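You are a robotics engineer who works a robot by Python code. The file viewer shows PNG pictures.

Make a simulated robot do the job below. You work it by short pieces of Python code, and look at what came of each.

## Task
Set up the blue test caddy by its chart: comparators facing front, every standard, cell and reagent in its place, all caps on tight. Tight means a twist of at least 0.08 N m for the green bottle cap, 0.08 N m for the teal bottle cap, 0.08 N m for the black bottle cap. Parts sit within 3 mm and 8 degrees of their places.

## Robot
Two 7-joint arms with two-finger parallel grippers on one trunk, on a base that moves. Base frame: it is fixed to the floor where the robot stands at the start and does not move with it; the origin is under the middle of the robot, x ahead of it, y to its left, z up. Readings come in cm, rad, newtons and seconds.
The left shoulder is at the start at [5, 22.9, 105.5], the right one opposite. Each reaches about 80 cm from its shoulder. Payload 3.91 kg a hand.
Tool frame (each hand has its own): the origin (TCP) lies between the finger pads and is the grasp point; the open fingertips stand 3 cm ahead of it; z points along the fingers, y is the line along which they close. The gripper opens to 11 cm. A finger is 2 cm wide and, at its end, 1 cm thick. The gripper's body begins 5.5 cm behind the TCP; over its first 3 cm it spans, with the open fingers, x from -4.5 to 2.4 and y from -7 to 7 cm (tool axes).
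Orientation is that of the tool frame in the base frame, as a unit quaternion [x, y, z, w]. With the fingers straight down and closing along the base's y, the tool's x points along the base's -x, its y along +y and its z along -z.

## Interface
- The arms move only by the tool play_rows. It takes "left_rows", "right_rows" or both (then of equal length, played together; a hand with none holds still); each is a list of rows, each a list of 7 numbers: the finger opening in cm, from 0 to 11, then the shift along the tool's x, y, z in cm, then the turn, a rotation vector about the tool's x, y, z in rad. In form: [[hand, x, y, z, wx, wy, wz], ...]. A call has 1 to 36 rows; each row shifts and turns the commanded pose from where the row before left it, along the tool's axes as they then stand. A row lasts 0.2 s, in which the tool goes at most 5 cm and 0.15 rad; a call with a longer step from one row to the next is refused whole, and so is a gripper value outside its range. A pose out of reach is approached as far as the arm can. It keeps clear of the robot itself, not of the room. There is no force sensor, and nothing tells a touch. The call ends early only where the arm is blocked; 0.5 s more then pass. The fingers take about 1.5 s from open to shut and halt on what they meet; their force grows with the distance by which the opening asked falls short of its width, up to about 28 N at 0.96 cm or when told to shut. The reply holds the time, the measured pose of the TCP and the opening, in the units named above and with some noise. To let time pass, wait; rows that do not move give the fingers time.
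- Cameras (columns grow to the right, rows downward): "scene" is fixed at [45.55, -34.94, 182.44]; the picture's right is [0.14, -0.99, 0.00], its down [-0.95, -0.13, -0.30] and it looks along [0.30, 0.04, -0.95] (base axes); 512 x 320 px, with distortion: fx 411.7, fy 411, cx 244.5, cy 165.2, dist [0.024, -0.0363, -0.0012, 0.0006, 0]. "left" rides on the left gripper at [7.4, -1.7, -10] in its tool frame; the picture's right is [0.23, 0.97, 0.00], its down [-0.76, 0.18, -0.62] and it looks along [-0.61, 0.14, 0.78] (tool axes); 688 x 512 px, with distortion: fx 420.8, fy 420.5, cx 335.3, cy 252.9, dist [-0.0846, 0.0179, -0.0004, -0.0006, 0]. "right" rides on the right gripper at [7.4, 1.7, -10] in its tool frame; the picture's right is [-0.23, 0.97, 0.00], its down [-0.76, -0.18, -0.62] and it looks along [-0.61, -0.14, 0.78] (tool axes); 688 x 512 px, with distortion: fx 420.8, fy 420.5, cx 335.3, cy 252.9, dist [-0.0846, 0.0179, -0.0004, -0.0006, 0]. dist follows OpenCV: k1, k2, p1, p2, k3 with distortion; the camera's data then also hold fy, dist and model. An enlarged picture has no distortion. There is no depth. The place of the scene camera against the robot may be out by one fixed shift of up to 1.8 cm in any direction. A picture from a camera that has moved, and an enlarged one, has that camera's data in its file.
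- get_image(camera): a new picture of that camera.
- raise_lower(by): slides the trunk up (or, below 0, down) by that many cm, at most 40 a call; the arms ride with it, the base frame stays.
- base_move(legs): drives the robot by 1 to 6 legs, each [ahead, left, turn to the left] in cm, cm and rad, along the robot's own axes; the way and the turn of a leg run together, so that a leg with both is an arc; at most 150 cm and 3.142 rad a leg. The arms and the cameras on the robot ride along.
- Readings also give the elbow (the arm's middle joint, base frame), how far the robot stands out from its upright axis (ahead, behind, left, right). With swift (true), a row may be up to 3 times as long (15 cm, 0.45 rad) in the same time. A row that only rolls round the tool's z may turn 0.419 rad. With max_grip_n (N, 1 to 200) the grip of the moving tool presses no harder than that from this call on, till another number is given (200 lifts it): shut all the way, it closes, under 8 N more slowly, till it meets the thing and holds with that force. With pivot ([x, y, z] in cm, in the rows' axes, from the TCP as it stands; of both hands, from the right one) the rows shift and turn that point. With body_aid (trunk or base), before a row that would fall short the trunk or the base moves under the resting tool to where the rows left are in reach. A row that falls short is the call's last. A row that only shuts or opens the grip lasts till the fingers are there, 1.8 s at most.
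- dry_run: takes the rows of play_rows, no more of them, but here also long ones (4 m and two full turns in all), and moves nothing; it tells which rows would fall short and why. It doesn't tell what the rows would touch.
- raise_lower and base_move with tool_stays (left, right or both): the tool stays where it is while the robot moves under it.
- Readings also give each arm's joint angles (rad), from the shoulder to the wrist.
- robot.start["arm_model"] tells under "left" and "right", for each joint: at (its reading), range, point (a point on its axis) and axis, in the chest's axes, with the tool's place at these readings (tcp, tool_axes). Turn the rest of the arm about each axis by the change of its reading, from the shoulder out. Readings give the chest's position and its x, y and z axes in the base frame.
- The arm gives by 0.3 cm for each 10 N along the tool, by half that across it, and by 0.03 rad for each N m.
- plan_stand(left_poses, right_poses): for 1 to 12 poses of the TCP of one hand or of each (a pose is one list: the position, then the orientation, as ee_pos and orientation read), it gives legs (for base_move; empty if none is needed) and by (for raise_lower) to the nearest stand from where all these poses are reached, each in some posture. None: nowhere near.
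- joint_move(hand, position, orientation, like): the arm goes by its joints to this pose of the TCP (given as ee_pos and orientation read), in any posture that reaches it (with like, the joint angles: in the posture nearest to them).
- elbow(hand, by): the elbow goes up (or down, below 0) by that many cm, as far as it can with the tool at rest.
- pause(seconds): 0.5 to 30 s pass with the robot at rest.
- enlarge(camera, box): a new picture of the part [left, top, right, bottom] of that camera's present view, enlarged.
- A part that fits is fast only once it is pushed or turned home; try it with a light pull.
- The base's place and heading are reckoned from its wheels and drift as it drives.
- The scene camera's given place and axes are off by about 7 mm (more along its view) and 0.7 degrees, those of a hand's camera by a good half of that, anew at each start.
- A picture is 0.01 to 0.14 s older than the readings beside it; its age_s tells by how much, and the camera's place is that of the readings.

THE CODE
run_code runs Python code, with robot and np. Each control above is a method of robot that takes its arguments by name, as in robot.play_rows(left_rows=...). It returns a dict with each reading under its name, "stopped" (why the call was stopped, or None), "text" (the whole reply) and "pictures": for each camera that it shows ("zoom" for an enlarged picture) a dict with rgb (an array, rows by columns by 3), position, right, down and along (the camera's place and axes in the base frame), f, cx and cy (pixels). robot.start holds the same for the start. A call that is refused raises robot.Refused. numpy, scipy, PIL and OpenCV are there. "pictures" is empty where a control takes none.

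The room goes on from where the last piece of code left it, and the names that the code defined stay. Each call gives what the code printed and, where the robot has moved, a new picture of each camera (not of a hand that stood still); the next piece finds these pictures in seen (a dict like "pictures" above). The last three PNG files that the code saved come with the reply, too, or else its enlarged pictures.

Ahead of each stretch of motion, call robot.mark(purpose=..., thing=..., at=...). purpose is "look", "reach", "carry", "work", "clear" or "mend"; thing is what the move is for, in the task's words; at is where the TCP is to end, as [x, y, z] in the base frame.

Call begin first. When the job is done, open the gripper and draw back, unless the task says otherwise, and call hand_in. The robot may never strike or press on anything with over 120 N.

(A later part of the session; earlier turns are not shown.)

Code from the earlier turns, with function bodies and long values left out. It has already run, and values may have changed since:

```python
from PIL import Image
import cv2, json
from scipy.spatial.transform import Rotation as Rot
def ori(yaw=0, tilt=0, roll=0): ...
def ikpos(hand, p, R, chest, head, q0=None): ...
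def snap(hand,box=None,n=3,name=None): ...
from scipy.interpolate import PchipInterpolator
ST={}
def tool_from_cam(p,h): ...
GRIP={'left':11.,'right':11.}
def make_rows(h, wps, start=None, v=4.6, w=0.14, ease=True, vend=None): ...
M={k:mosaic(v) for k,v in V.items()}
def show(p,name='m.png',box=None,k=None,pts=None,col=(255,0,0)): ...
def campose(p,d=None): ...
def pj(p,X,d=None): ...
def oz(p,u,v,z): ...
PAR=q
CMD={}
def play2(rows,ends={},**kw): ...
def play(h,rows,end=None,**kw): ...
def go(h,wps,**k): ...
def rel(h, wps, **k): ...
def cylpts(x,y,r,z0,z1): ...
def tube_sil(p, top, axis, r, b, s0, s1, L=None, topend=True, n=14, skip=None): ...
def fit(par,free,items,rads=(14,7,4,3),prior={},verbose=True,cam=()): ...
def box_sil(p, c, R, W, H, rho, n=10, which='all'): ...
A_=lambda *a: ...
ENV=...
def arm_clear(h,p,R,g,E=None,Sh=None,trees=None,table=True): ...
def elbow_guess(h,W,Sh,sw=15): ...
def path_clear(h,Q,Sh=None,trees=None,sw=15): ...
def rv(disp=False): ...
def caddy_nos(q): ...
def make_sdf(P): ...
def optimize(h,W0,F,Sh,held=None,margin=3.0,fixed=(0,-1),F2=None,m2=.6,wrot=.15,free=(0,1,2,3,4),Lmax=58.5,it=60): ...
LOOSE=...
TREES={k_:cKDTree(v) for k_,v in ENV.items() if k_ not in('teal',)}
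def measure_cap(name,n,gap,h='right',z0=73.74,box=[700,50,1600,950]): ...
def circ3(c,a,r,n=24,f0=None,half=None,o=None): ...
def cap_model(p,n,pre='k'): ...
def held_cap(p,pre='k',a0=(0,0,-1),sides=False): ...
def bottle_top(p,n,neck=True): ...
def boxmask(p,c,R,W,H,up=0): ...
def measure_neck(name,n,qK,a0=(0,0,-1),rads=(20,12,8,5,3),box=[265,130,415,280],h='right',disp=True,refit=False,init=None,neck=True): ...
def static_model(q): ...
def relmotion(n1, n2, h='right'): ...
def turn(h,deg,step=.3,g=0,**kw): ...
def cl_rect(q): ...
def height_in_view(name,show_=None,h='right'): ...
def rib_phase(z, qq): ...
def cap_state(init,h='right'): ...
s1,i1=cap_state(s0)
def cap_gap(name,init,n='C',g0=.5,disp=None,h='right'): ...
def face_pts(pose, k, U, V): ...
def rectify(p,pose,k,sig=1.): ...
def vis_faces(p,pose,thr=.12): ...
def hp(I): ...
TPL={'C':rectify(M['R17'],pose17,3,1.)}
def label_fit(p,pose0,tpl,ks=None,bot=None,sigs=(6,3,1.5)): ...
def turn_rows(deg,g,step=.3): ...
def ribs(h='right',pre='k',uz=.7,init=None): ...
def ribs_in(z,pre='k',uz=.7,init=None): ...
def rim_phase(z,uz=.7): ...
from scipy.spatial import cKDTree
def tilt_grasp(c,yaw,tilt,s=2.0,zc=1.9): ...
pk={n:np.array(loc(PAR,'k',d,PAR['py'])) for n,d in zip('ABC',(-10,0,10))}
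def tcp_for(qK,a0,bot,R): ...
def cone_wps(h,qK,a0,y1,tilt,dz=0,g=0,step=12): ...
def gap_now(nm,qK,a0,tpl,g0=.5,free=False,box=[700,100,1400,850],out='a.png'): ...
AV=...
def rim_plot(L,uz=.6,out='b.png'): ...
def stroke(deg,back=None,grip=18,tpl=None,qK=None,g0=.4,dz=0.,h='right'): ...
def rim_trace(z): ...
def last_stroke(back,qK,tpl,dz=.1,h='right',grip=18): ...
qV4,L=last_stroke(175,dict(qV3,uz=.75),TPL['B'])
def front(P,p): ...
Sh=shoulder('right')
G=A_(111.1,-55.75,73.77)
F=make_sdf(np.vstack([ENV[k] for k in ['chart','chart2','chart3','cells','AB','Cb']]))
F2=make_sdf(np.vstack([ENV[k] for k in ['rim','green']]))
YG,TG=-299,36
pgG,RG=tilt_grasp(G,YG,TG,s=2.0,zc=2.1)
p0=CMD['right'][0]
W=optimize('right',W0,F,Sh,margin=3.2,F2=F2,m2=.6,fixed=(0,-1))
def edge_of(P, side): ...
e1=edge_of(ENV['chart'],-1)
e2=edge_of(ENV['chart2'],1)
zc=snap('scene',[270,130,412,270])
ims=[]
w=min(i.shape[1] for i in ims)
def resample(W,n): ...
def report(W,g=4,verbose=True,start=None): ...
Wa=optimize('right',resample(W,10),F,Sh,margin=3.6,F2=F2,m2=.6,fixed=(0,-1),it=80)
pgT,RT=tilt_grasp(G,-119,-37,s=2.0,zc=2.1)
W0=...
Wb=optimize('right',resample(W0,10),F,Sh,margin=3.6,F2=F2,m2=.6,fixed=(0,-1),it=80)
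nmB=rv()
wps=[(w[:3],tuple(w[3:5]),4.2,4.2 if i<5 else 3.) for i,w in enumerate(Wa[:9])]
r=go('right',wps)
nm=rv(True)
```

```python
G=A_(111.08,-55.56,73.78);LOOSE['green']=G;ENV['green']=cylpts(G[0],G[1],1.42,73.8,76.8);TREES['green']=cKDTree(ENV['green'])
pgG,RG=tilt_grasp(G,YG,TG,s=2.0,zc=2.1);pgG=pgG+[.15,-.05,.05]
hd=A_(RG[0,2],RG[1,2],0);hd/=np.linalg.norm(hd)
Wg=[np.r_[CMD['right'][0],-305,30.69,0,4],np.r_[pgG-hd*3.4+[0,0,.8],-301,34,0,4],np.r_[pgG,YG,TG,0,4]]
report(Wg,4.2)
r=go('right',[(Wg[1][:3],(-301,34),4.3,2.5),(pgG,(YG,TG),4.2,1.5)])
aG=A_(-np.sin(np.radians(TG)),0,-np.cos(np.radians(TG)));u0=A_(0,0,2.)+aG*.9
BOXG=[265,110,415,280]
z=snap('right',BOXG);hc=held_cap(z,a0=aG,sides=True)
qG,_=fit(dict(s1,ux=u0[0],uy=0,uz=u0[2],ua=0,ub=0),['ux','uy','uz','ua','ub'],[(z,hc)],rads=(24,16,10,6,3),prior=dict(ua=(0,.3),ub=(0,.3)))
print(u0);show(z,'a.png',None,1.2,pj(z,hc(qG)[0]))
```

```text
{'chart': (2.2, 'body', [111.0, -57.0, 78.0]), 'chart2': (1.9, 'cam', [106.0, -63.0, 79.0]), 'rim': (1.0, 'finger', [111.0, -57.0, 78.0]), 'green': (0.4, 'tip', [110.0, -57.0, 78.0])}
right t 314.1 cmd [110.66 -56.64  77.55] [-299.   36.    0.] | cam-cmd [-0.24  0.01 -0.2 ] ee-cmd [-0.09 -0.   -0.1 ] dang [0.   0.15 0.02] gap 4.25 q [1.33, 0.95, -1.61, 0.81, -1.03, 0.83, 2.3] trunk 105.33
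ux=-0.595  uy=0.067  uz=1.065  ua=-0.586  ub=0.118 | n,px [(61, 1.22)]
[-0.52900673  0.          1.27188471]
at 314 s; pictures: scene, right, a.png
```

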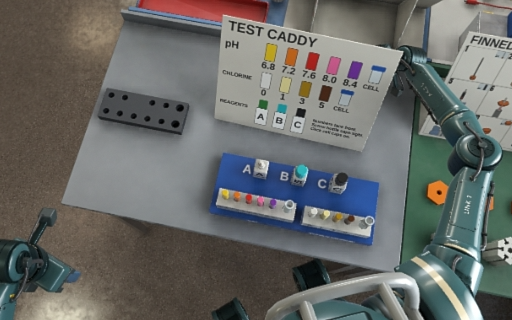

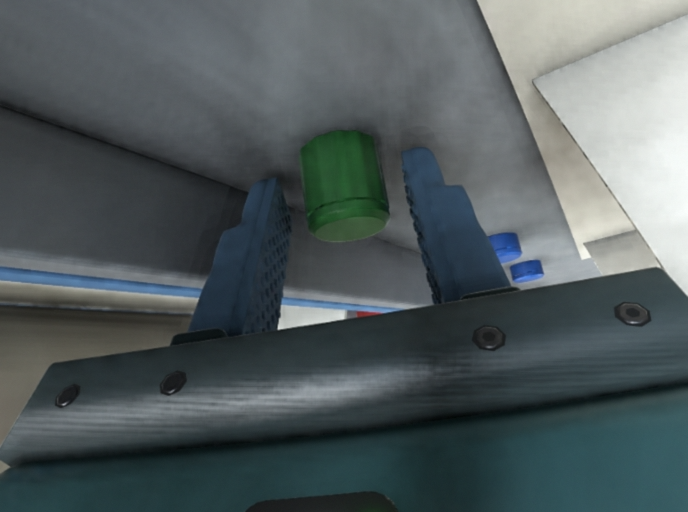

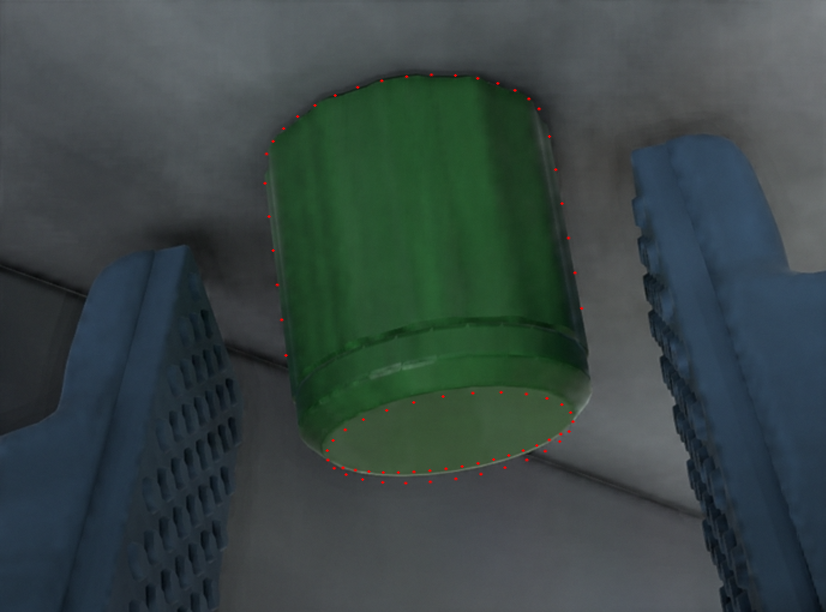

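```python
r=play('right',[[3.5,0,.07,-.1,0,0,0],[0,0,0,0,0,0,0]],max_grip_n=12)
nmBlue=rv()
zb=snap('right',[465,205,580,300]);Image.fromarray(zb['rgb']).save('b.png')
z=snap('right',BOXG)
def held_cap2(p,a0):
    hc=held_cap(p,a0=a0,sides=True)
    def mf(q):
        P,T=hc(q);top,a=hc.geom(q);o=campose(p)[0];v=P-top;h_=v@a;far=((v-np.outer(h_,a))@(o-top)<0)&(h_<-.1)&(h_>-.4)
        P=P.copy();P[far]+=[1e5,0,-1e3];return P,T
    mf.geom=hc.geom;return mf
hc=held_cap2(z,aG)
qG,_=fit(dict(qG,uy=0,uz=qG['uz']+.1),['ux','uy','uz','ua','ub','Hk'],[(z,hc)],rads=(16,10,6,3),prior=dict(ua=(0,.3),ub=(0,.3)))
show(z,'a.png',None,1.2,pj(z,hc(qG)[0]))
```

```text
right t 315.4 cmd [110.57 -56.66  77.63] [-299.   36.    0.] | cam-cmd [-0.09 -0.09 -0.02] ee-cmd [-0.1   0.02 -0.06] dang [-0.05  0.21  0.05] gap 2.68 q [1.34, 0.96, -1.61, 0.82, -1.04, 0.83, 2.3] trunk 105.33
ux=-0.451  uy=0.005  uz=1.114  ua=-0.102  ub=0.063  Hk=2.871 | n,px [(49, 0.49)]
at 315 s; pictures: scene, right, b.png, a.png
```

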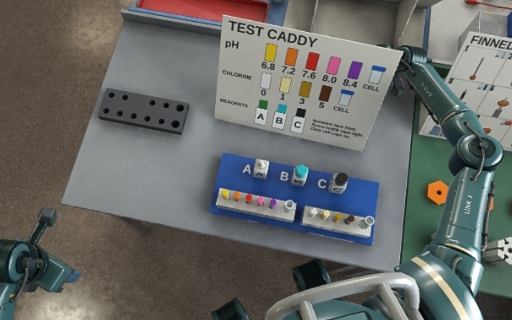

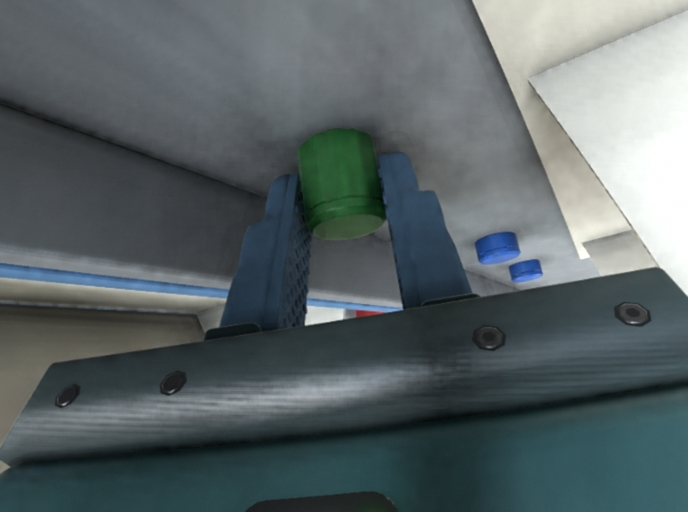

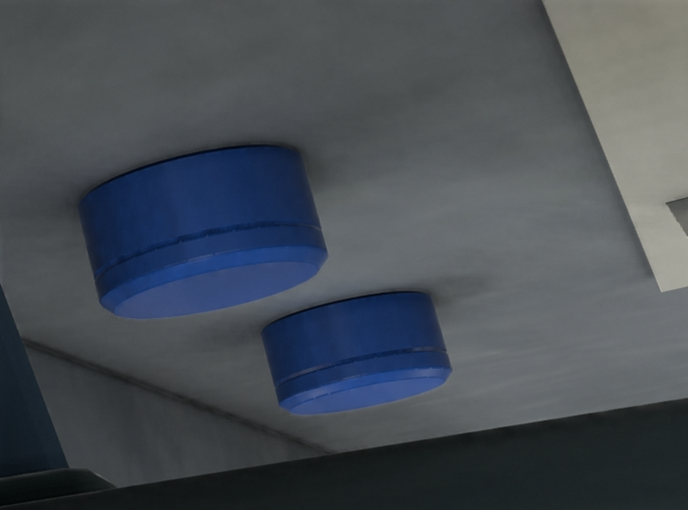

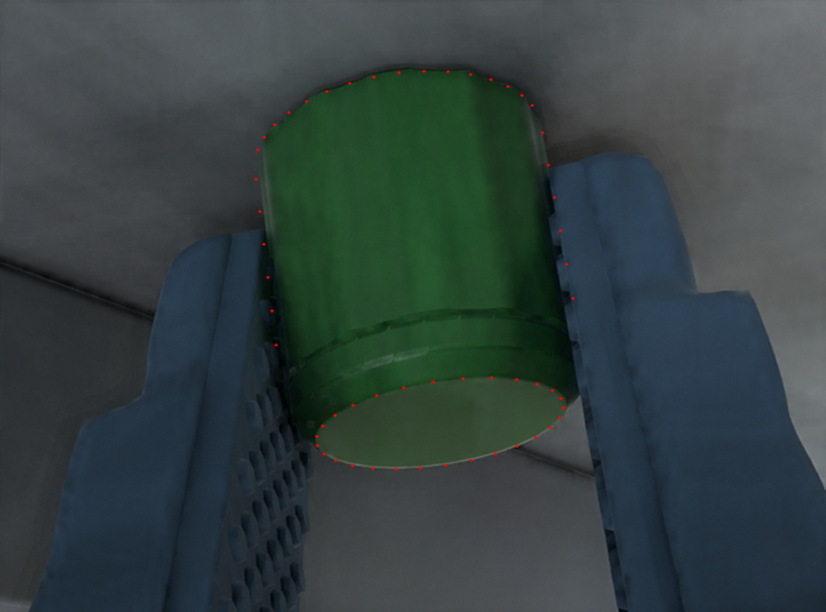

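```python
top,a=hc.geom(qG);print('green bottom',(top-a*qG['Hk']).round(2),np.degrees(a[:2]).round(2))
def blue_model(p,n):
    def mf(q):
        o=campose(p)[0];c=A_(q[n+'x'],q[n+'y'],q[n+'z']);top=c+[0,0,q['Hu']];up=A_(0,0,1.)
        parts=[circ3(top,up,q['fu'],28,o=o),circ3(c,up,q['ru'],16,np.pi,1.2,o),tube_sil(p,top,up,q['ru'],.05,.3,q['Hu']-.1,topend=False,n=6)]
        return np.vstack([x for x,_ in parts]),np.vstack([t for _,t in parts])
    return mf
c2=oz(zb,197,158,73.76);c1=oz(zb,347,299,73.76);o=campose(zb)[0]
def back(c): d=c-o;d[2]=0;return c+d/np.linalg.norm(d)*1.3
c1,c2=back(c1),back(c2);print(c1,c2)
qU=dict(PAR,ru=1.3,Hu=1.3,fu=1.17,b1x=c1[0],b1y=c1[1],b1z=73.76,b2x=c2[0],b2y=c2[1],b2z=73.76)
it=[(zb,blue_model(zb,'b1')),(zb,blue_model(zb,'b2'))]
qU,_=fit(qU,['b1x','b1y','b2x','b2y','ru','Hu','fu'],it,rads=(16,10,6,4,3))
show(zb,'b.png',None,1.4,[(pj(zb,m(qU)[0]),(255,0,0)) for _,m in it])
```

```text
green bottom [110.98 -55.83  74.11] [-0.16 -0.27]
[113.14592837 -23.83089732  73.76      ] [111.71930803 -36.2194901   73.76      ]
b1x=113.243  b1y=-23.801  b2x=111.829  b2y=-36.481  ru=1.448  Hu=1.308  fu=0.951 | n,px [(48, 0.43), (36, 0.36)]
at 315 s; pictures: b.png
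```

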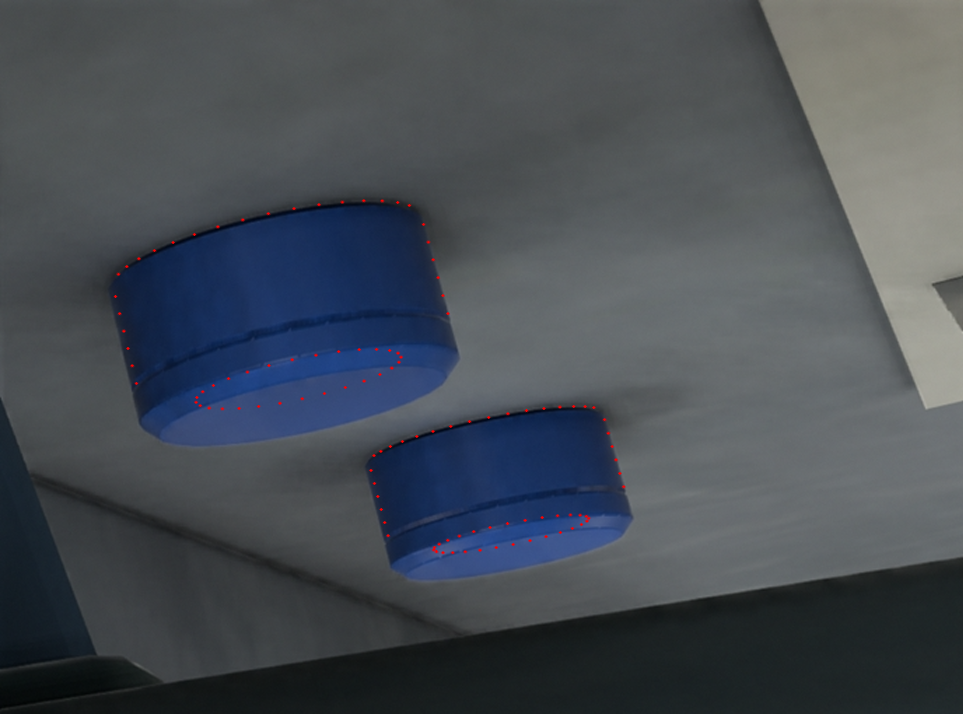

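```python
def table_cap(p):
    def mf(q):
        o=campose(p)[0];c=A_(q['gx'],q['gy'],q['gz']);up=A_(0,0,1.);top=c+up*q['Hk']
        parts=[circ3(top,up,q['fk'],40,o=o),circ3(c,up,q['rk'],24,np.pi,1.25,o)]
        return np.vstack([x for x,_ in parts]),np.vstack([t for _,t in parts])
    return mf
q0=dict(qG,gx=111.2,gy=-55.4,gz=73.76,Hk=3.,rk=1.42)
for fr in (['gx','gy','Hk','fk','rk'],['gx','gy','gz','Hk','rk'],['gx','gy','gz','Hk']):
    q,_=fit(q0,fr,[(z,table_cap(z))],rads=(24,16,10,6,3))
show(z,'a.png',None,1.2,pj(z,table_cap(z)(q)[0]))
qU,_=fit(dict(qU,Hu=1.5,fu=1.3),['b1x','b1y','b2x','b2y','ru','Hu','fu'],it,rads=(8,6,4,3))
show(zb,'b.png',None,1.4,[(pj(zb,m(qU)[0]),(255,0,0)) for _,m in it])
```

```text
gx=111.218  gy=-55.468  Hk=3.063  fk=1.214  rk=1.405 | n,px [(62, 0.3)]
gx=110.853  gy=-55.988  gz=74.125  Hk=2.921  rk=1.339 | n,px [(62, 0.3)]
gx=110.852  gy=-55.985  gz=74.197  Hk=2.848 | n,px [(60, 0.29)]
b1x=113.284  b1y=-23.757  b2x=111.866  b2y=-36.452  ru=1.479  Hu=1.579  fu=1.324 | n,px [(56, 0.25), (56, 0.23)]
at 315 s; pictures: a.png, b.png
```

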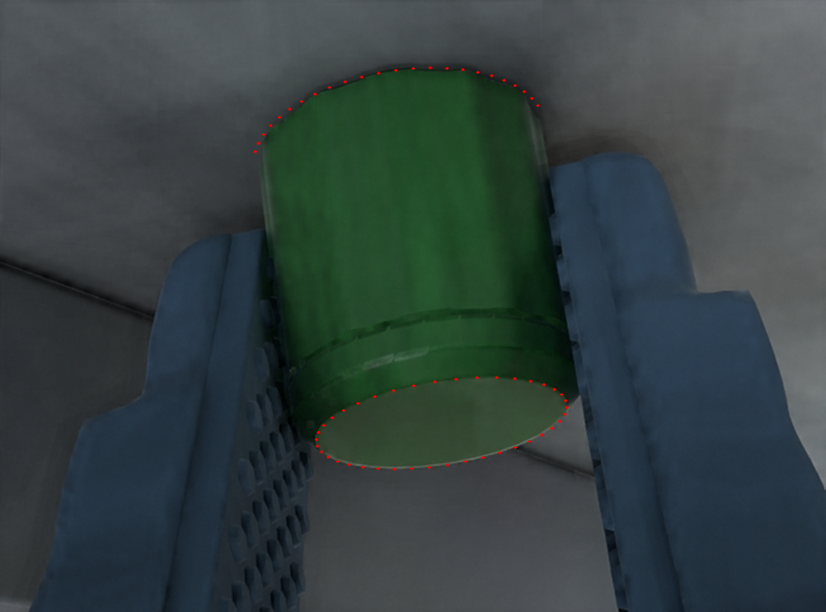

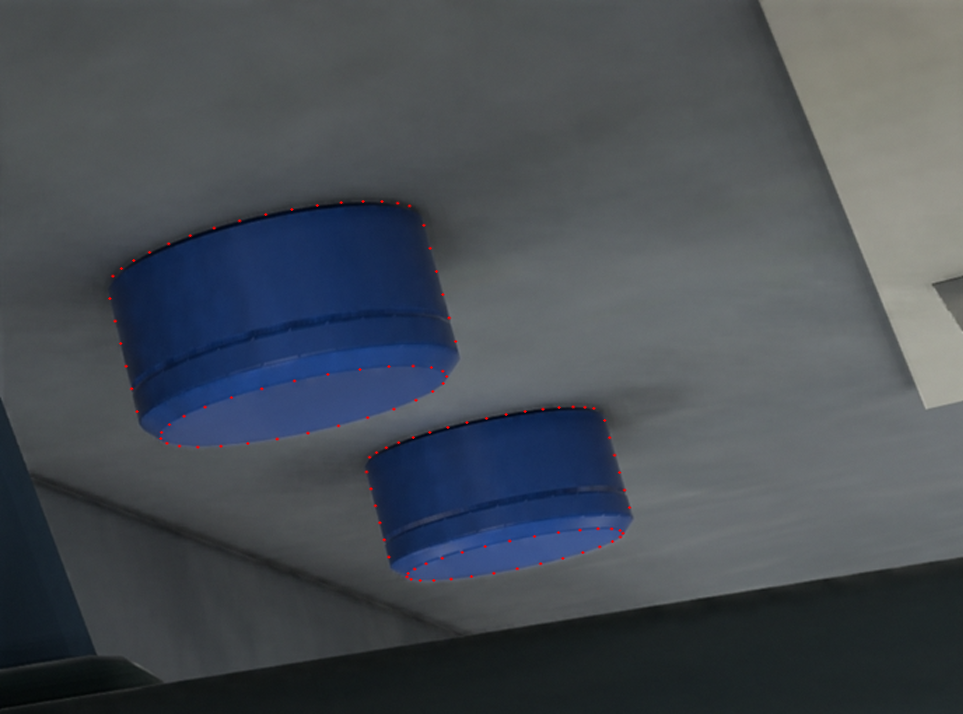

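```python
LOOSE['blue1']=A_(113.15,-24.3,73.76);LOOSE['blue2']=A_(111.78,-36.9,73.76)
tp,tR=tool_from_cam(z,'right')
topG=A_(111.14,-55.58,73.83+3.0);uG=tR.T@(topG-tp);print(uG)
qG=dict(s1,ux=uG[0],uy=uG[1],uz=uG[2],ua=0,ub=0)
YA=-205
pA=tcp_for(qG,aG,A_(pk['A'][0],pk['A'][1],85.4),ori(YA,TG));print(pA)
held=np.array([np.r_[uG-aG*t,1.45] for t in(.9,1.5,2.1)])
p0=CMD['right'][0]
W0=[np.r_[p0,YG,TG,0,2.7],np.r_[p0+[-1.3,-2.2,1.6],-302,34,0,2.7],np.r_[106,-63.7,80.6,-308,30,0,2.7],np.r_[101.9,-66.8,81.5,-291.5,16,0,2.7],np.r_[97,-68.2,83,-281,13,0,2.7],np.r_[92,-67.5,86,-276,13,0,2.7],np.r_[86.5,-62.5,89.5,-265,18,0,2.7],np.r_[81.5,-54,91.5,-248,25,0,2.7],np.r_[78.5,-45,91.8,-230,31,0,2.7],np.r_[77.5,-37.5,91,-213,35,0,2.7],np.r_[pA,YA,TG,0,2.7]]
Fr=make_sdf(ENV['rim'])
Wc=optimize('right',W0,F,Sh,held=held,margin=3.4,F2=Fr,m2=1.2,fixed=(0,1,-1),it=60);print(Wc.round(1))
TREES.pop('green',None);wps=report(Wc,2.7)
wps=[(w[:3],tuple(w[3:5]),0,2. if i<1 else 3. if i<5 else 4.4) for i,w in enumerate(Wc[1:])];wps[-1]=wps[-1][:3]+(3.,)
rows,end,Q=make_rows('right',wps,start=CMD['right']);print(len(rows),robot.dry_run(right_rows=rows)['text'])
```

```text
[-0.61645149 -0.01683323  1.42231085]
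[ 77.68059349 -34.7652308   89.18833256]
[[ 110.6  -56.7   77.6 -299.    36.     0.     2.7]
 [ 109.3  -58.9   79.2 -302.    34.     0.     2.7]
 [ 105.2  -64.    80.1 -303.3   28.9    0.     2.7]
 [ 100.4  -66.6   82.1 -285.4   21.2    0.     2.7]
 [  95.1  -67.6   84.8 -274.8   20.6    0.     2.7]
 [  90.1  -66.2   87.7 -266.8   19.8    0.     2.7]
 [  86.6  -62.2   89.9 -257.8   21.     0.     2.7]
 [  84.1  -56.9   91.5 -246.5   23.2    0.     2.7]
 [  82.   -51.    92.7 -232.9   26.4    0.     2.7]
 [  80.   -44.    92.6 -218.5   30.9    0.     2.7]
 [  77.7  -34.8   89.2 -205.    36.     0.     2.7]]
{'chart': (2.0, 'wrist', [110.0, -58.0, 79.0]), 'chart2': (2.2, 'cam', [106.0, -63.0, 80.0]), 'rim': (1.8, 'finger', [111.0, -57.0, 78.0]), 'AB': (2.4, 'tip', [78.0, -35.0, 89.0])}
22 every row is in reach
at 315 s; pictures: scene
```

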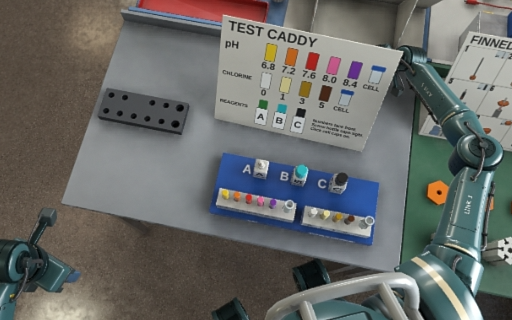

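```python
robot.mark(purpose='carry',thing='green bottle cap',at=(pA-[0,0,2.8]).round(1).tolist())
r=go('right',wps);print(r['stopped'])
nm=rv();p=M[nm]
z=snap('right',BOXG);Image.fromarray(z['rgb']).save('b.png')
zs=snap('scene',[225,125,310,200]);Image.fromarray(cv2.resize(zs['rgb'],None,fx=2,fy=2,interpolation=cv2.INTER_CUBIC)).save('c.png')
qG_,qA,d=measure_neck(nm,'A',qG,a0=aG,init=dict(Ax=pk['A'][0],Ay=pk['A'][1],Az=74.95,Aa=-3.64))
show(p,'a.png',[700,0,1900,850],.9,[(pj(p,held_cap2(p,aG)(qG)[0]),(255,0,0)),(pj(p,bottle_top(p,'A')(qA)[0]),(0,255,0))])
```

```text
right t 320.2 cmd [ 77.68 -34.77  89.19] [-205.   36.    0.] | cam-cmd [ 0.13  0.04 -0.23] ee-cmd [-0.02  0.23 -0.11] dang [-0.    0.03 -0.25] gap 2.68 q [1.56, 0.67, -1.58, 1.44, -0.96, 1.42, 1.76] trunk 105.28
None
Ax=76.327  Ay=-34.111  Az=74.956  Aa=-3.751 | n,px [(64, 0.22)]
cap bottom [ 76.61 -34.13  85.17] shoulder [ 76.33 -34.11  81.89] d [-0.28  0.02 -3.28] lean [-0.06 -0.2 ]
at 320 s; pictures: scene, right, b.png, c.png, a.png
```

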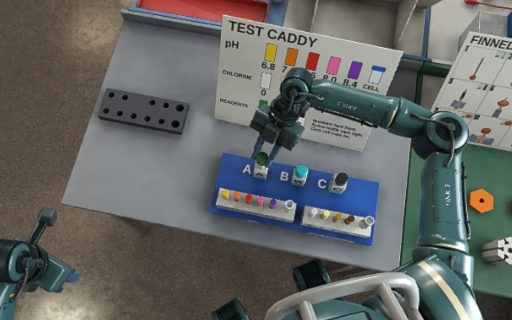

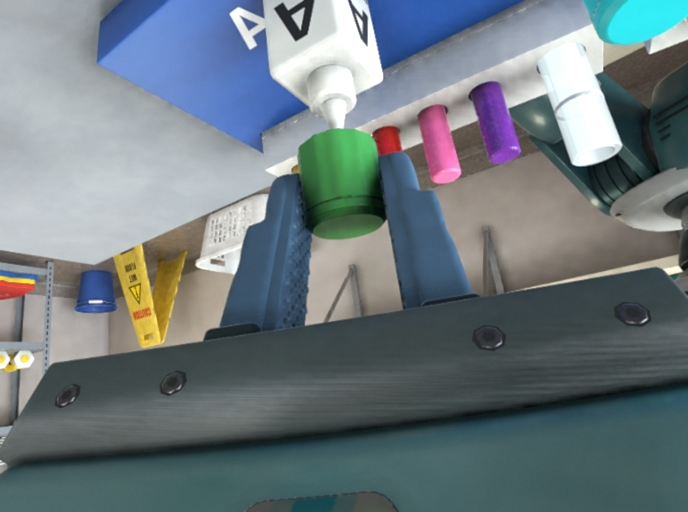

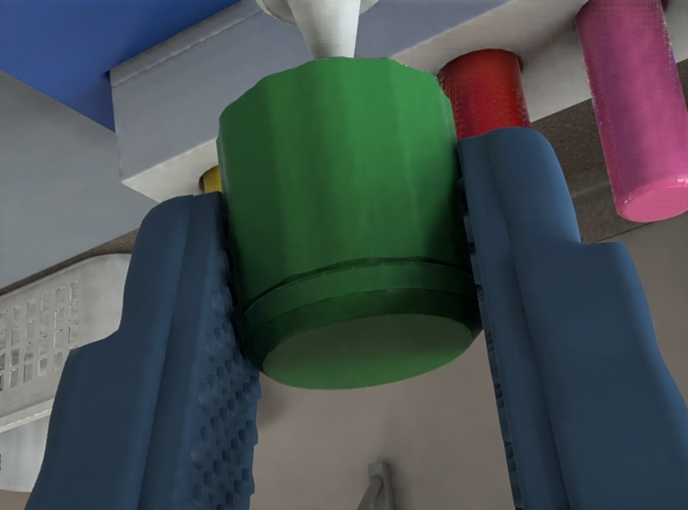

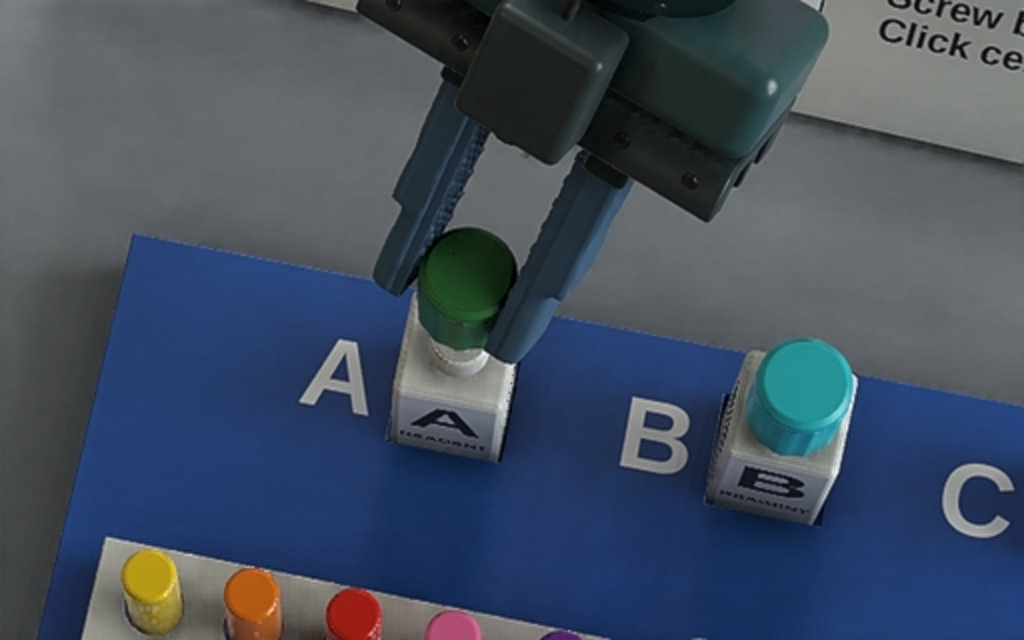

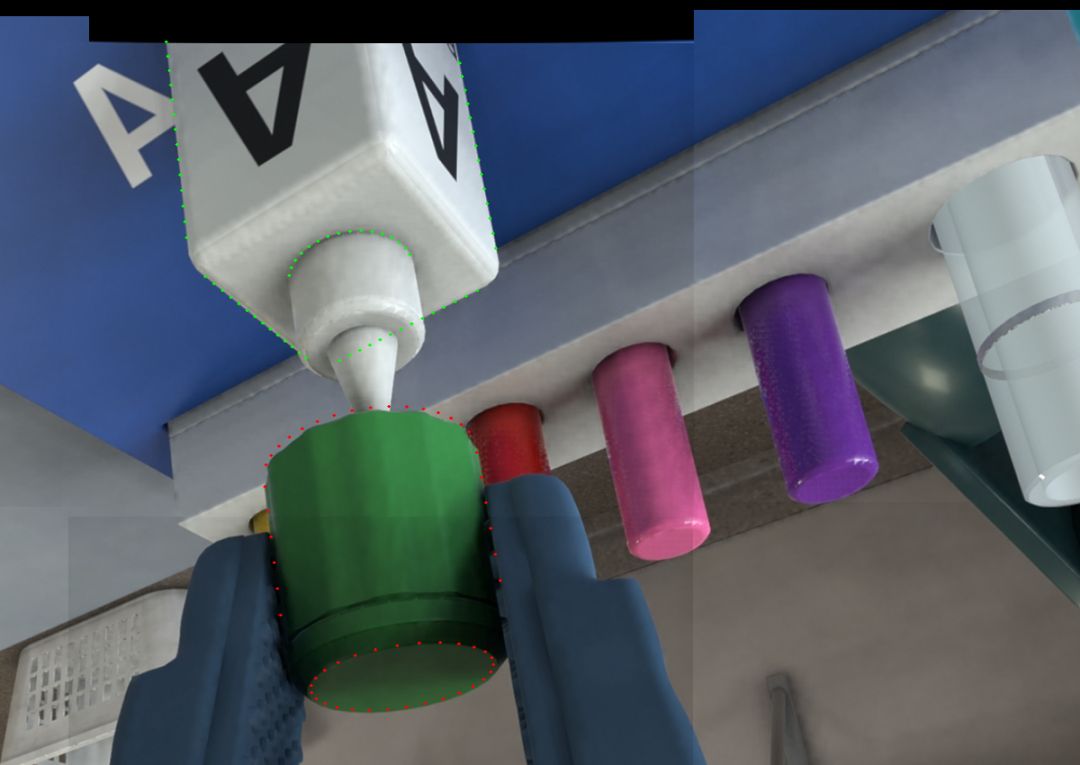

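```python
nmA0=nm
def scene_off(zs,n,cxy,ztop,bxy,ba,zsh=81.9,capmask=None):
    up=A_(0,0,1.)
    def capm(q):
        top=A_(q['cx_'],q['cy_'],ztop);o=campose(zs)[0]
        parts=[circ3(top-up*.2,up,1.40,14,0,1.0,o),circ3(top-up*3.0,up,1.40,14,np.pi,.9,o)]
        return np.vstack([x for x,_ in parts]),np.vstack([t for _,t in parts])
    def botm(q):
        R=Rot.from_euler('z',q['ba_'],degrees=True).as_matrix();c=A_(q['bx_'],q['by_'],zsh)
        P,T=box_sil(zs,c,R,PAR['Wb'],4.9,PAR['rho'],n=14);return P,T
    q=dict(cx_=cxy[0],cy_=cxy[1],bx_=bxy[0],by_=bxy[1],ba_=ba);zs['mask']=None if 0 else np.zeros(zs['rgb'].shape[:2],bool)
    q,_=fit(q,['cx_','cy_'],[(zs,capm)],rads=(8,5,3,2))
    return q,capm,botm
# hand-picked starts in the doubled picture
def sxy(u,v,z_): return oz(zs,(u-.5)/2,(v-.5)/2,z_)
print('green top',sxy(468,273,88.17).round(2),'teal top',sxy(805,384,85.1).round(2))
ims=[]
for u,v in[(465,330),(785,425)]:
    u//=2;v//=2;ims.append(cv2.resize(zs['rgb'][v-62:v+72,u-45:u+45],None,fx=6,fy=6,interpolation=cv2.INTER_CUBIC))
    print(u-45,v-62)
Image.fromarray(np.clip(np.hstack(ims).astype(float)*1.4,0,255).astype(np.uint8)).save('a.png')
```

```text
green top [ 76.79 -34.68  88.17] teal top [ 75.72 -44.67  85.1 ]
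187 103
347 150
at 320 s; pictures: a.png
```

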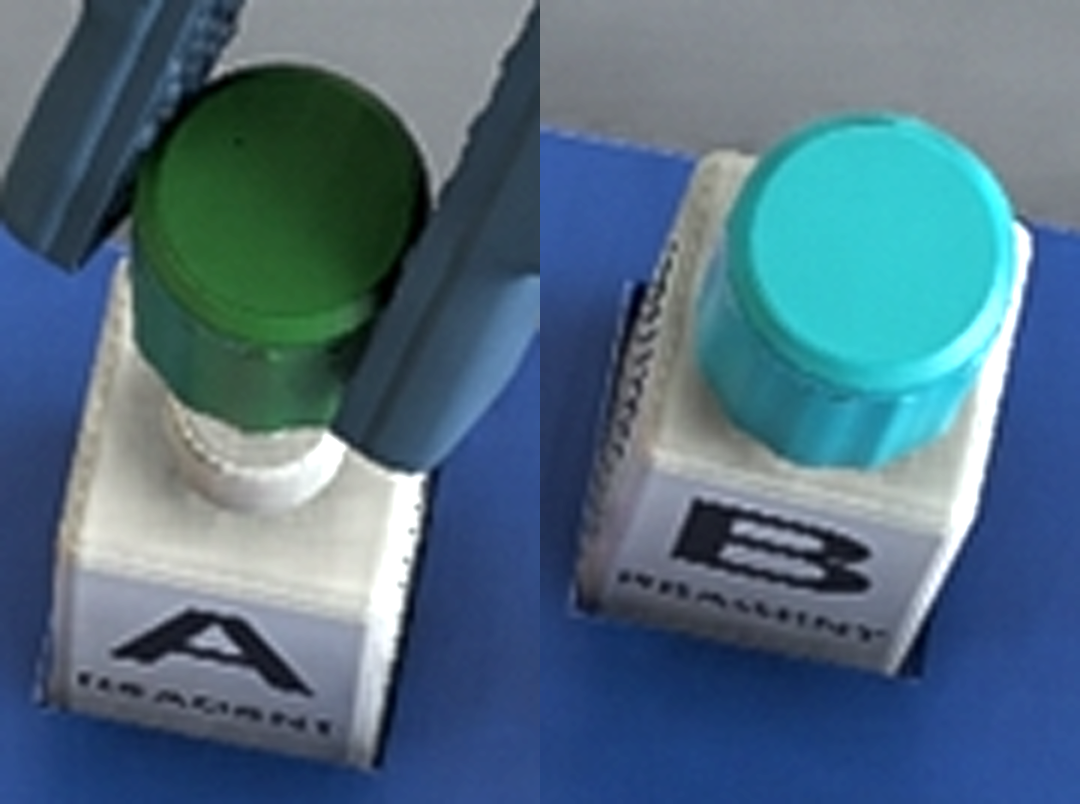

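```python
def cpx(o,X,Y): return o[0]+(X+.5)/6-.5,o[1]+(Y+.5)/6-.5
oA,oB=(187,103),(347,150)
zs.pop('mask',None)
qg,capm,_=scene_off(zs,'A',(76.79,-34.68),88.17,(0,0),0);Pg=pj(zs,capm(qg)[0])
qt,capm,_=scene_off(zs,'B',(75.72,-44.67),85.1,(0,0),0);Pt=pj(zs,capm(qt)[0])
fa=oz(zs,*cpx(oA,222,600),81.65);fb=oz(zs,*cpx(oB,260,512),81.65)
ta=oz(zs,*cpx(oA,217,705),77.7);tb=oz(zs,*cpx(oB,212,612),77.7)
print('green-front',(A_(qg['cx_'],qg['cy_'])-fa[:2]).round(2),(A_(qg['cx_'],qg['cy_'])-ta[:2]).round(2))
print('teal-front',(A_(qt['cx_'],qt['cy_'])-fb[:2]).round(2),(A_(qt['cx_'],qt['cy_'])-tb[:2]).round(2))
show(zs,'a.png',[170,90,450,290],4,[(Pg,(255,0,0)),(Pt,(255,0,0))])
```

```text
cx_=76.840  cy_=-34.686 | n,px [(25, 0.4)]
cx_=75.791  cy_=-44.678 | n,px [(27, 0.22)]
green-front [ 2.05 -0.13] [ 2.   -0.06]
teal-front [ 1.73 -0.15] [ 1.7  -0.15]
at 320 s; pictures: a.png
```

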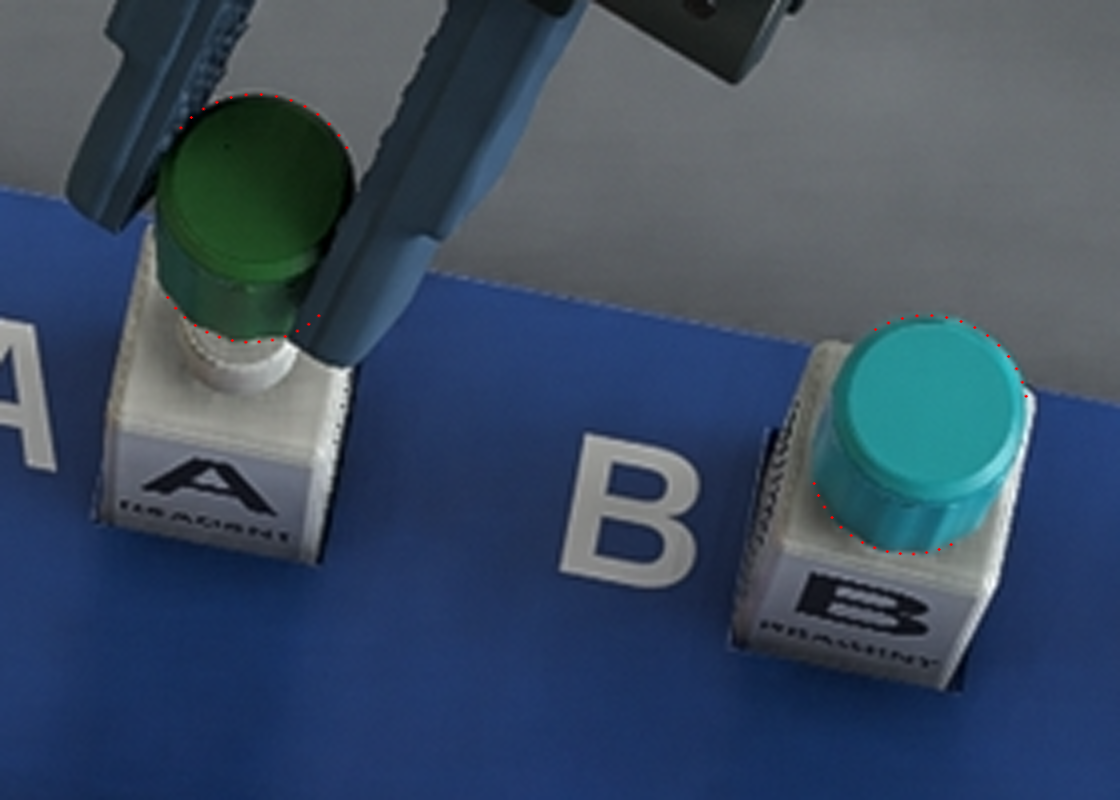

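```python
r=rel('right',[((-.29,.01,-.6),0,0,.8),((-.29,.01,-1.72),0,0,.8)])
nm=rv()
qG_,qA2,d=measure_neck(nm,'A',qG,a0=aG,init={k:qA[k] for k in ['Ax','Ay','Az','Aa']})
TPL['A']=rectify(M[nm],A_(qA2['Ax'],qA2['Ay'],qA2['Az']+qA2['Hb'],qA2['Aa'],0,0),0,1.)
Image.fromarray(cv2.resize(TPL['A'],None,fx=2,fy=3).clip(0,255).astype(np.uint8)).save('b.png')
```

```text
right t 321.4 cmd [ 77.39 -34.76  87.47] [-205.   36.    0.] | cam-cmd [ 0.06 -0.08 -0.17] ee-cmd [-0.01  0.15 -0.12] dang [-0.14 -0.09  0.  ] gap 2.68 q [1.53, 0.67, -1.59, 1.46, -0.98, 1.38, 1.75] trunk 105.28
Ax=76.322  Ay=-34.189  Az=74.969  Aa=-3.717 | n,px [(55, 0.16)]
cap bottom [ 76.25 -34.26  83.51] shoulder [ 76.32 -34.19  81.9 ] d [ 0.07  0.07 -1.61] lean [-0.08  0.04]
at 321 s; pictures: scene, right, a.png, b.png
```

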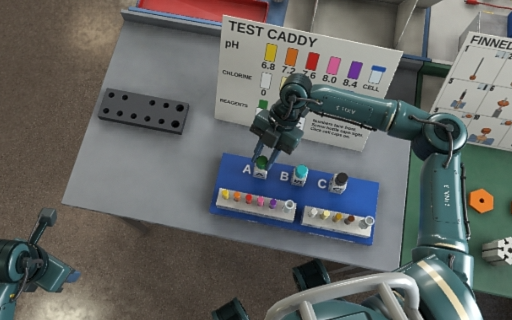

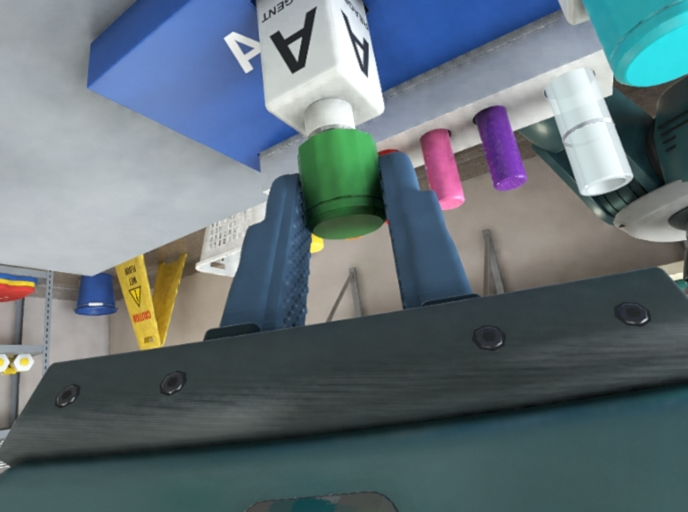

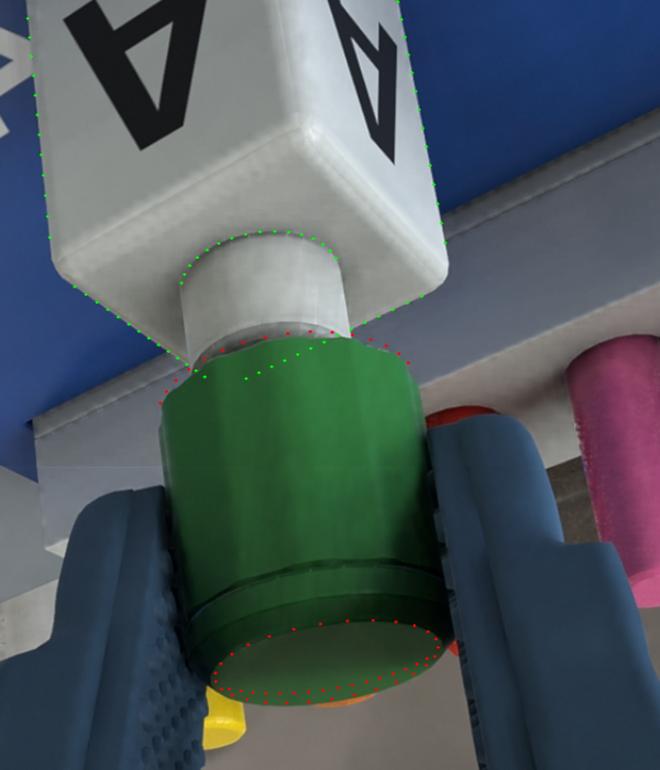

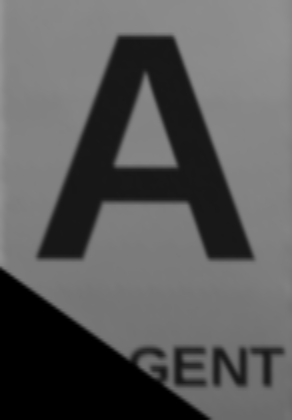

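```python
r=rel('right',[((.05,.06,-.3),0,0,.4),((.05,.06,-1.02),0,0,.4)])
nm=rv()
qG_,qA3,d=measure_neck(nm,'A',qG,a0=aG,init={k:qA2[k] for k in ['Ax','Ay','Az','Aa']})
TPL['A']=rectify(M[nm],A_(qA3['Ax'],qA3['Ay'],qA3['Az']+qA3['Hb'],qA3['Aa'],0,0),0,1.)
Image.fromarray(cv2.resize(TPL['A'],None,fx=2,fy=3).clip(0,255).astype(np.uint8)).save('b.png')
```

```text
right t 322.5 cmd [ 77.44 -34.7   86.45] [-205.   36.    0.] | cam-cmd [ 0.16 -0.14 -0.1 ] ee-cmd [0.06 0.13 0.09] dang [-0.24  0.   -0.08] gap 2.68 q [1.52, 0.67, -1.59, 1.45, -0.99, 1.37, 1.74] trunk 105.28
Ax=76.440  Ay=-34.276  Az=74.970  Aa=-4.107 | n,px [(47, 0.12)]
cap bottom [ 76.4  -34.24  82.56] shoulder [ 76.44 -34.28  81.9 ] d [ 0.03 -0.03 -0.65] lean [-0.02 -0.06]
at 323 s; pictures: scene, right, a.png, b.png
```

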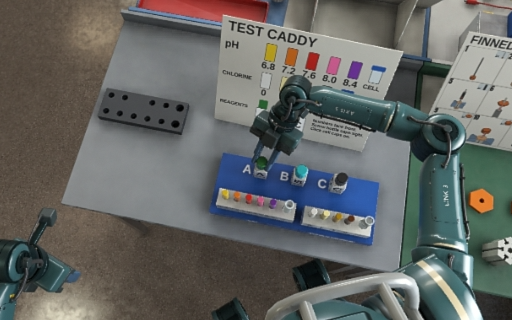

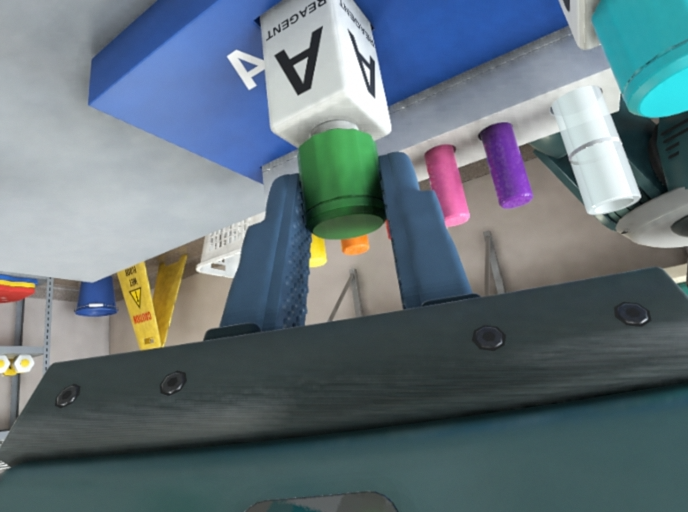

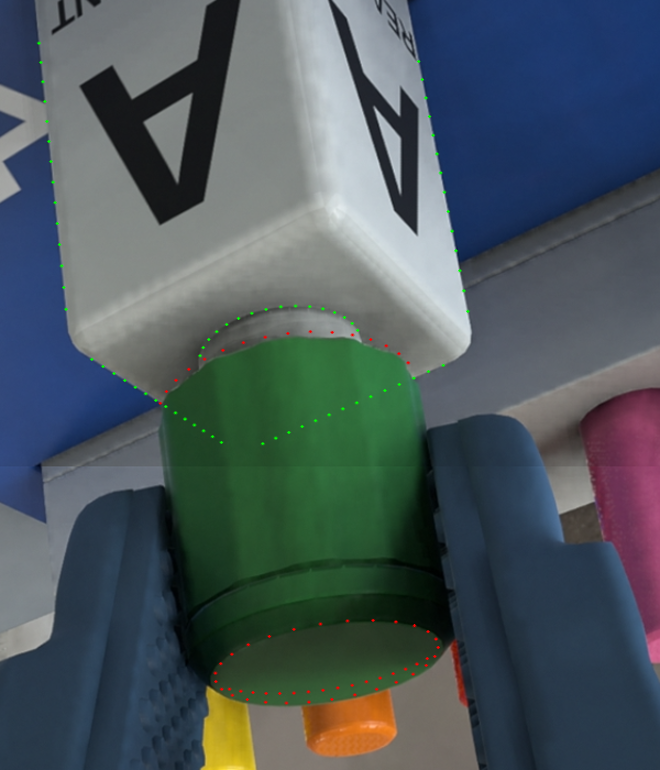

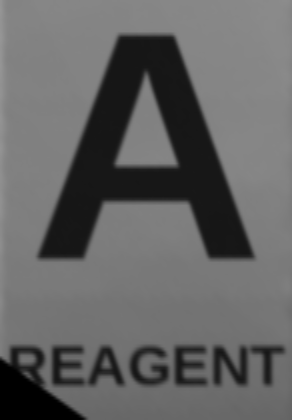

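```python
wps,cA=cone_wps('right',qG,aG,-252,TG,dz=-.06)
rows,end,Q=make_rows('right',wps,start=CMD['right']);Q[:,6]=2.7;print(len(rows),path_clear('right',Q,Sh,TREES))
q=np.array(ST['right_joint angles'])
for q_ in Q: e,q=ikpos('right',q_[:3],ori(*q_[3:6]),ST['chest position'],.601,q)
print(q.round(2))
pv=A_(76.45,-34.22,86.1)
for yw in (-232,-220,95,100): print(yw,ikpos('right',pv,ori(yw,0),ST['chest position'],.601,np.r_[q[:6],2.7 if yw<0 else -2.7])[1].round(2))
print(TREES['AB'].query([[76.4,-34.2,83]]))
```

```text
7 {'chart': (6.0, 'cam', 0), 'cells': (5.7, 'tip', 5), 'AB': (0.6, 'tip', 3), 'Cb': (5.5, 'cam', 6)}
[ 1.5   0.92 -1.6   1.92 -1.43  0.91  2.78]
-232 [ 1.71  0.52 -1.77  1.68 -1.46  1.44  2.65]
-220 [ 1.71  0.52 -1.77  1.68 -1.46  1.44  2.44]
95 [ 1.71  0.52 -1.77  1.68 -1.46  1.44 -3.06]
100 [ 1.71  0.52 -1.77  1.68 -1.46  1.44 -3.15]
(array([0.28141316]), array([712]))
at 323 s; pictures: none, as the robot has not moved
```

```python
robot.mark(purpose='work',thing='green bottle cap',at=pv.round(1).tolist())
r=go('right',wps)
nmA1=rv()
GRIP['right']=4.2
rows,end,Q=make_rows('right',[(pv,(-228,0),4.2,1.)],start=CMD['right'])
rows=[[4.2,0,0,0,0,0,0]]+rows+turn_rows(-313,4.2,.4);print(len(rows))
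t=robot.dry_run(right_rows=rows)['text'];print(t)
if 'every row is in reach' in t and not r['stopped']:
    r=play2({'right':rows},{'right':np.r_[pv,85,0,0,4.2]})
    nm=rv()
    TPL['A'][np.isnan(TPL['A'])|(TPL['A']<5)]=np.median(TPL['A'][-30:,60:])
    qV,b=gap_now(nm,dict(s1,ux=0,uy=0,uz=.55,ua=-.5,ub=0),AV,TPL['A'],.65)
```

```text
right t 324.2 cmd [ 76.63 -35.39  86.39] [-252.   36.   -0.] | cam-cmd [ 0.02 -0.09  0.12] ee-cmd [ 0.07  0.   -0.03] dang [ 0.24  0.55 -0.72] gap 2.68 q [1.62, 0.91, -1.75, 1.92, -1.38, 0.82, 2.77] trunk 105.29
23
every row is in reach
right t 329.5 cmd [ 76.45 -34.22  86.1 ] [85. -0. -0.] | cam-cmd [ 0.06 -0.04 -0.07] ee-cmd [ 0.03  0.06 -0.06] dang [ 0.02  0.27 -0.13] gap 4.19 q [1.66, 0.53, -1.7, 1.68, -1.5, 1.48, -2.88] trunk 105.21
ux=0.001  uy=0.035  uz=0.445  ua=-1.058  ub=0.265 | n,px [(52, 1.07)]
R43 cap bottom [ 76.5  -34.19  82.58] lean [-0.5 -1.3] bottle [ 76.48 -34.21  81.89  -3.68   0.04   0.02] gap 0.7 0.113
at 330 s; pictures: scene, right, a.png
```

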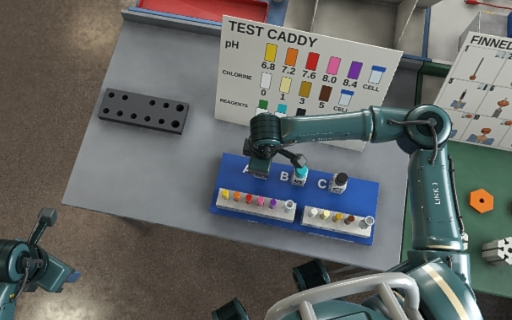

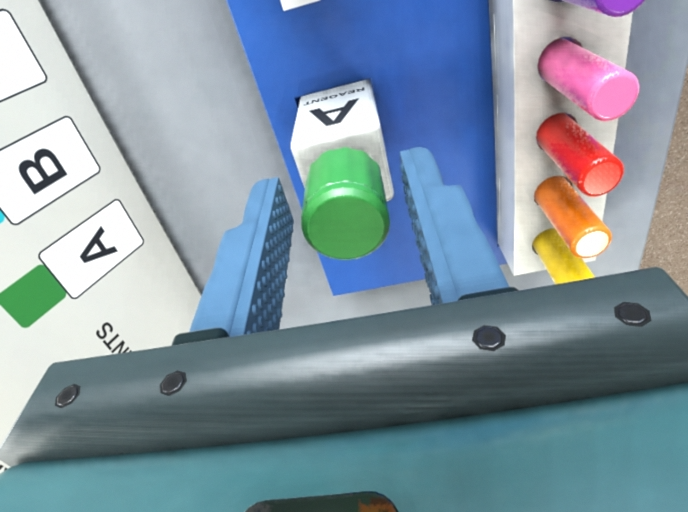

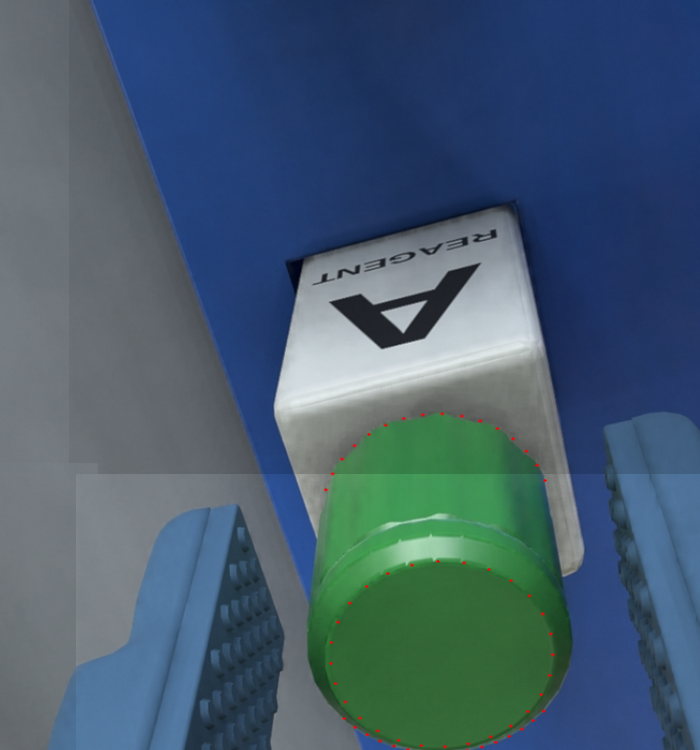

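```python
r=play('right',[[3.4,0,0,0,0,0,0],[0,0,0,0,0,0,0],[0,0,0,.15,0,0,0]],max_grip_n=12)
zA=snap('right',[285,130,405,260])
r=turn('right',329,max_grip_n=12)
zB=snap('right',[285,130,405,260]);nm=rv()
qV2,b=gap_now(nm,qV,AV,TPL['A'],.5)
rim_plot([(zA,85),(zB,-244)],.47)
```

```text
right t 331.0 cmd [ 76.45 -34.22  85.95] [85. -0. -0.] | cam-cmd [-0.09 -0.06  0.06] ee-cmd [-0.06  0.05  0.18] dang [ 0.03  0.2  -0.07] gap 2.74 q [1.66, 0.52, -1.7, 1.68, -1.5, 1.48, -2.88] trunk 105.22
right t 335.9 cmd [ 76.45 -34.22  85.95] [-244.   -0.    0.] | cam-cmd [-0.02 -0.08 -0.04] ee-cmd [-0.16  0.08 -0.1 ] dang [ 0.    0.03 -0.16] gap 2.74 q [1.8, 0.5, -1.88, 1.68, -1.39, 1.35, 2.85] trunk 105.17
ux=-0.019  uy=-0.001  uz=0.348  ua=-1.499  ub=0.123 | n,px [(52, 1.17)]
R44 cap bottom [ 76.4  -34.21  82.56] lean [ 0.4 -1.5] bottle [ 76.37 -34.21  82.1   -5.54  -0.13  -0.22] gap 0.46 0.122
85 phase 12.9 amp 0.023 [-0.13 -0.01] world 12.1
-244 phase 12.7 amp 0.023 [-0.13 -0.01] world 13.3
at 336 s; pictures: scene, right, a.png, b.png
```

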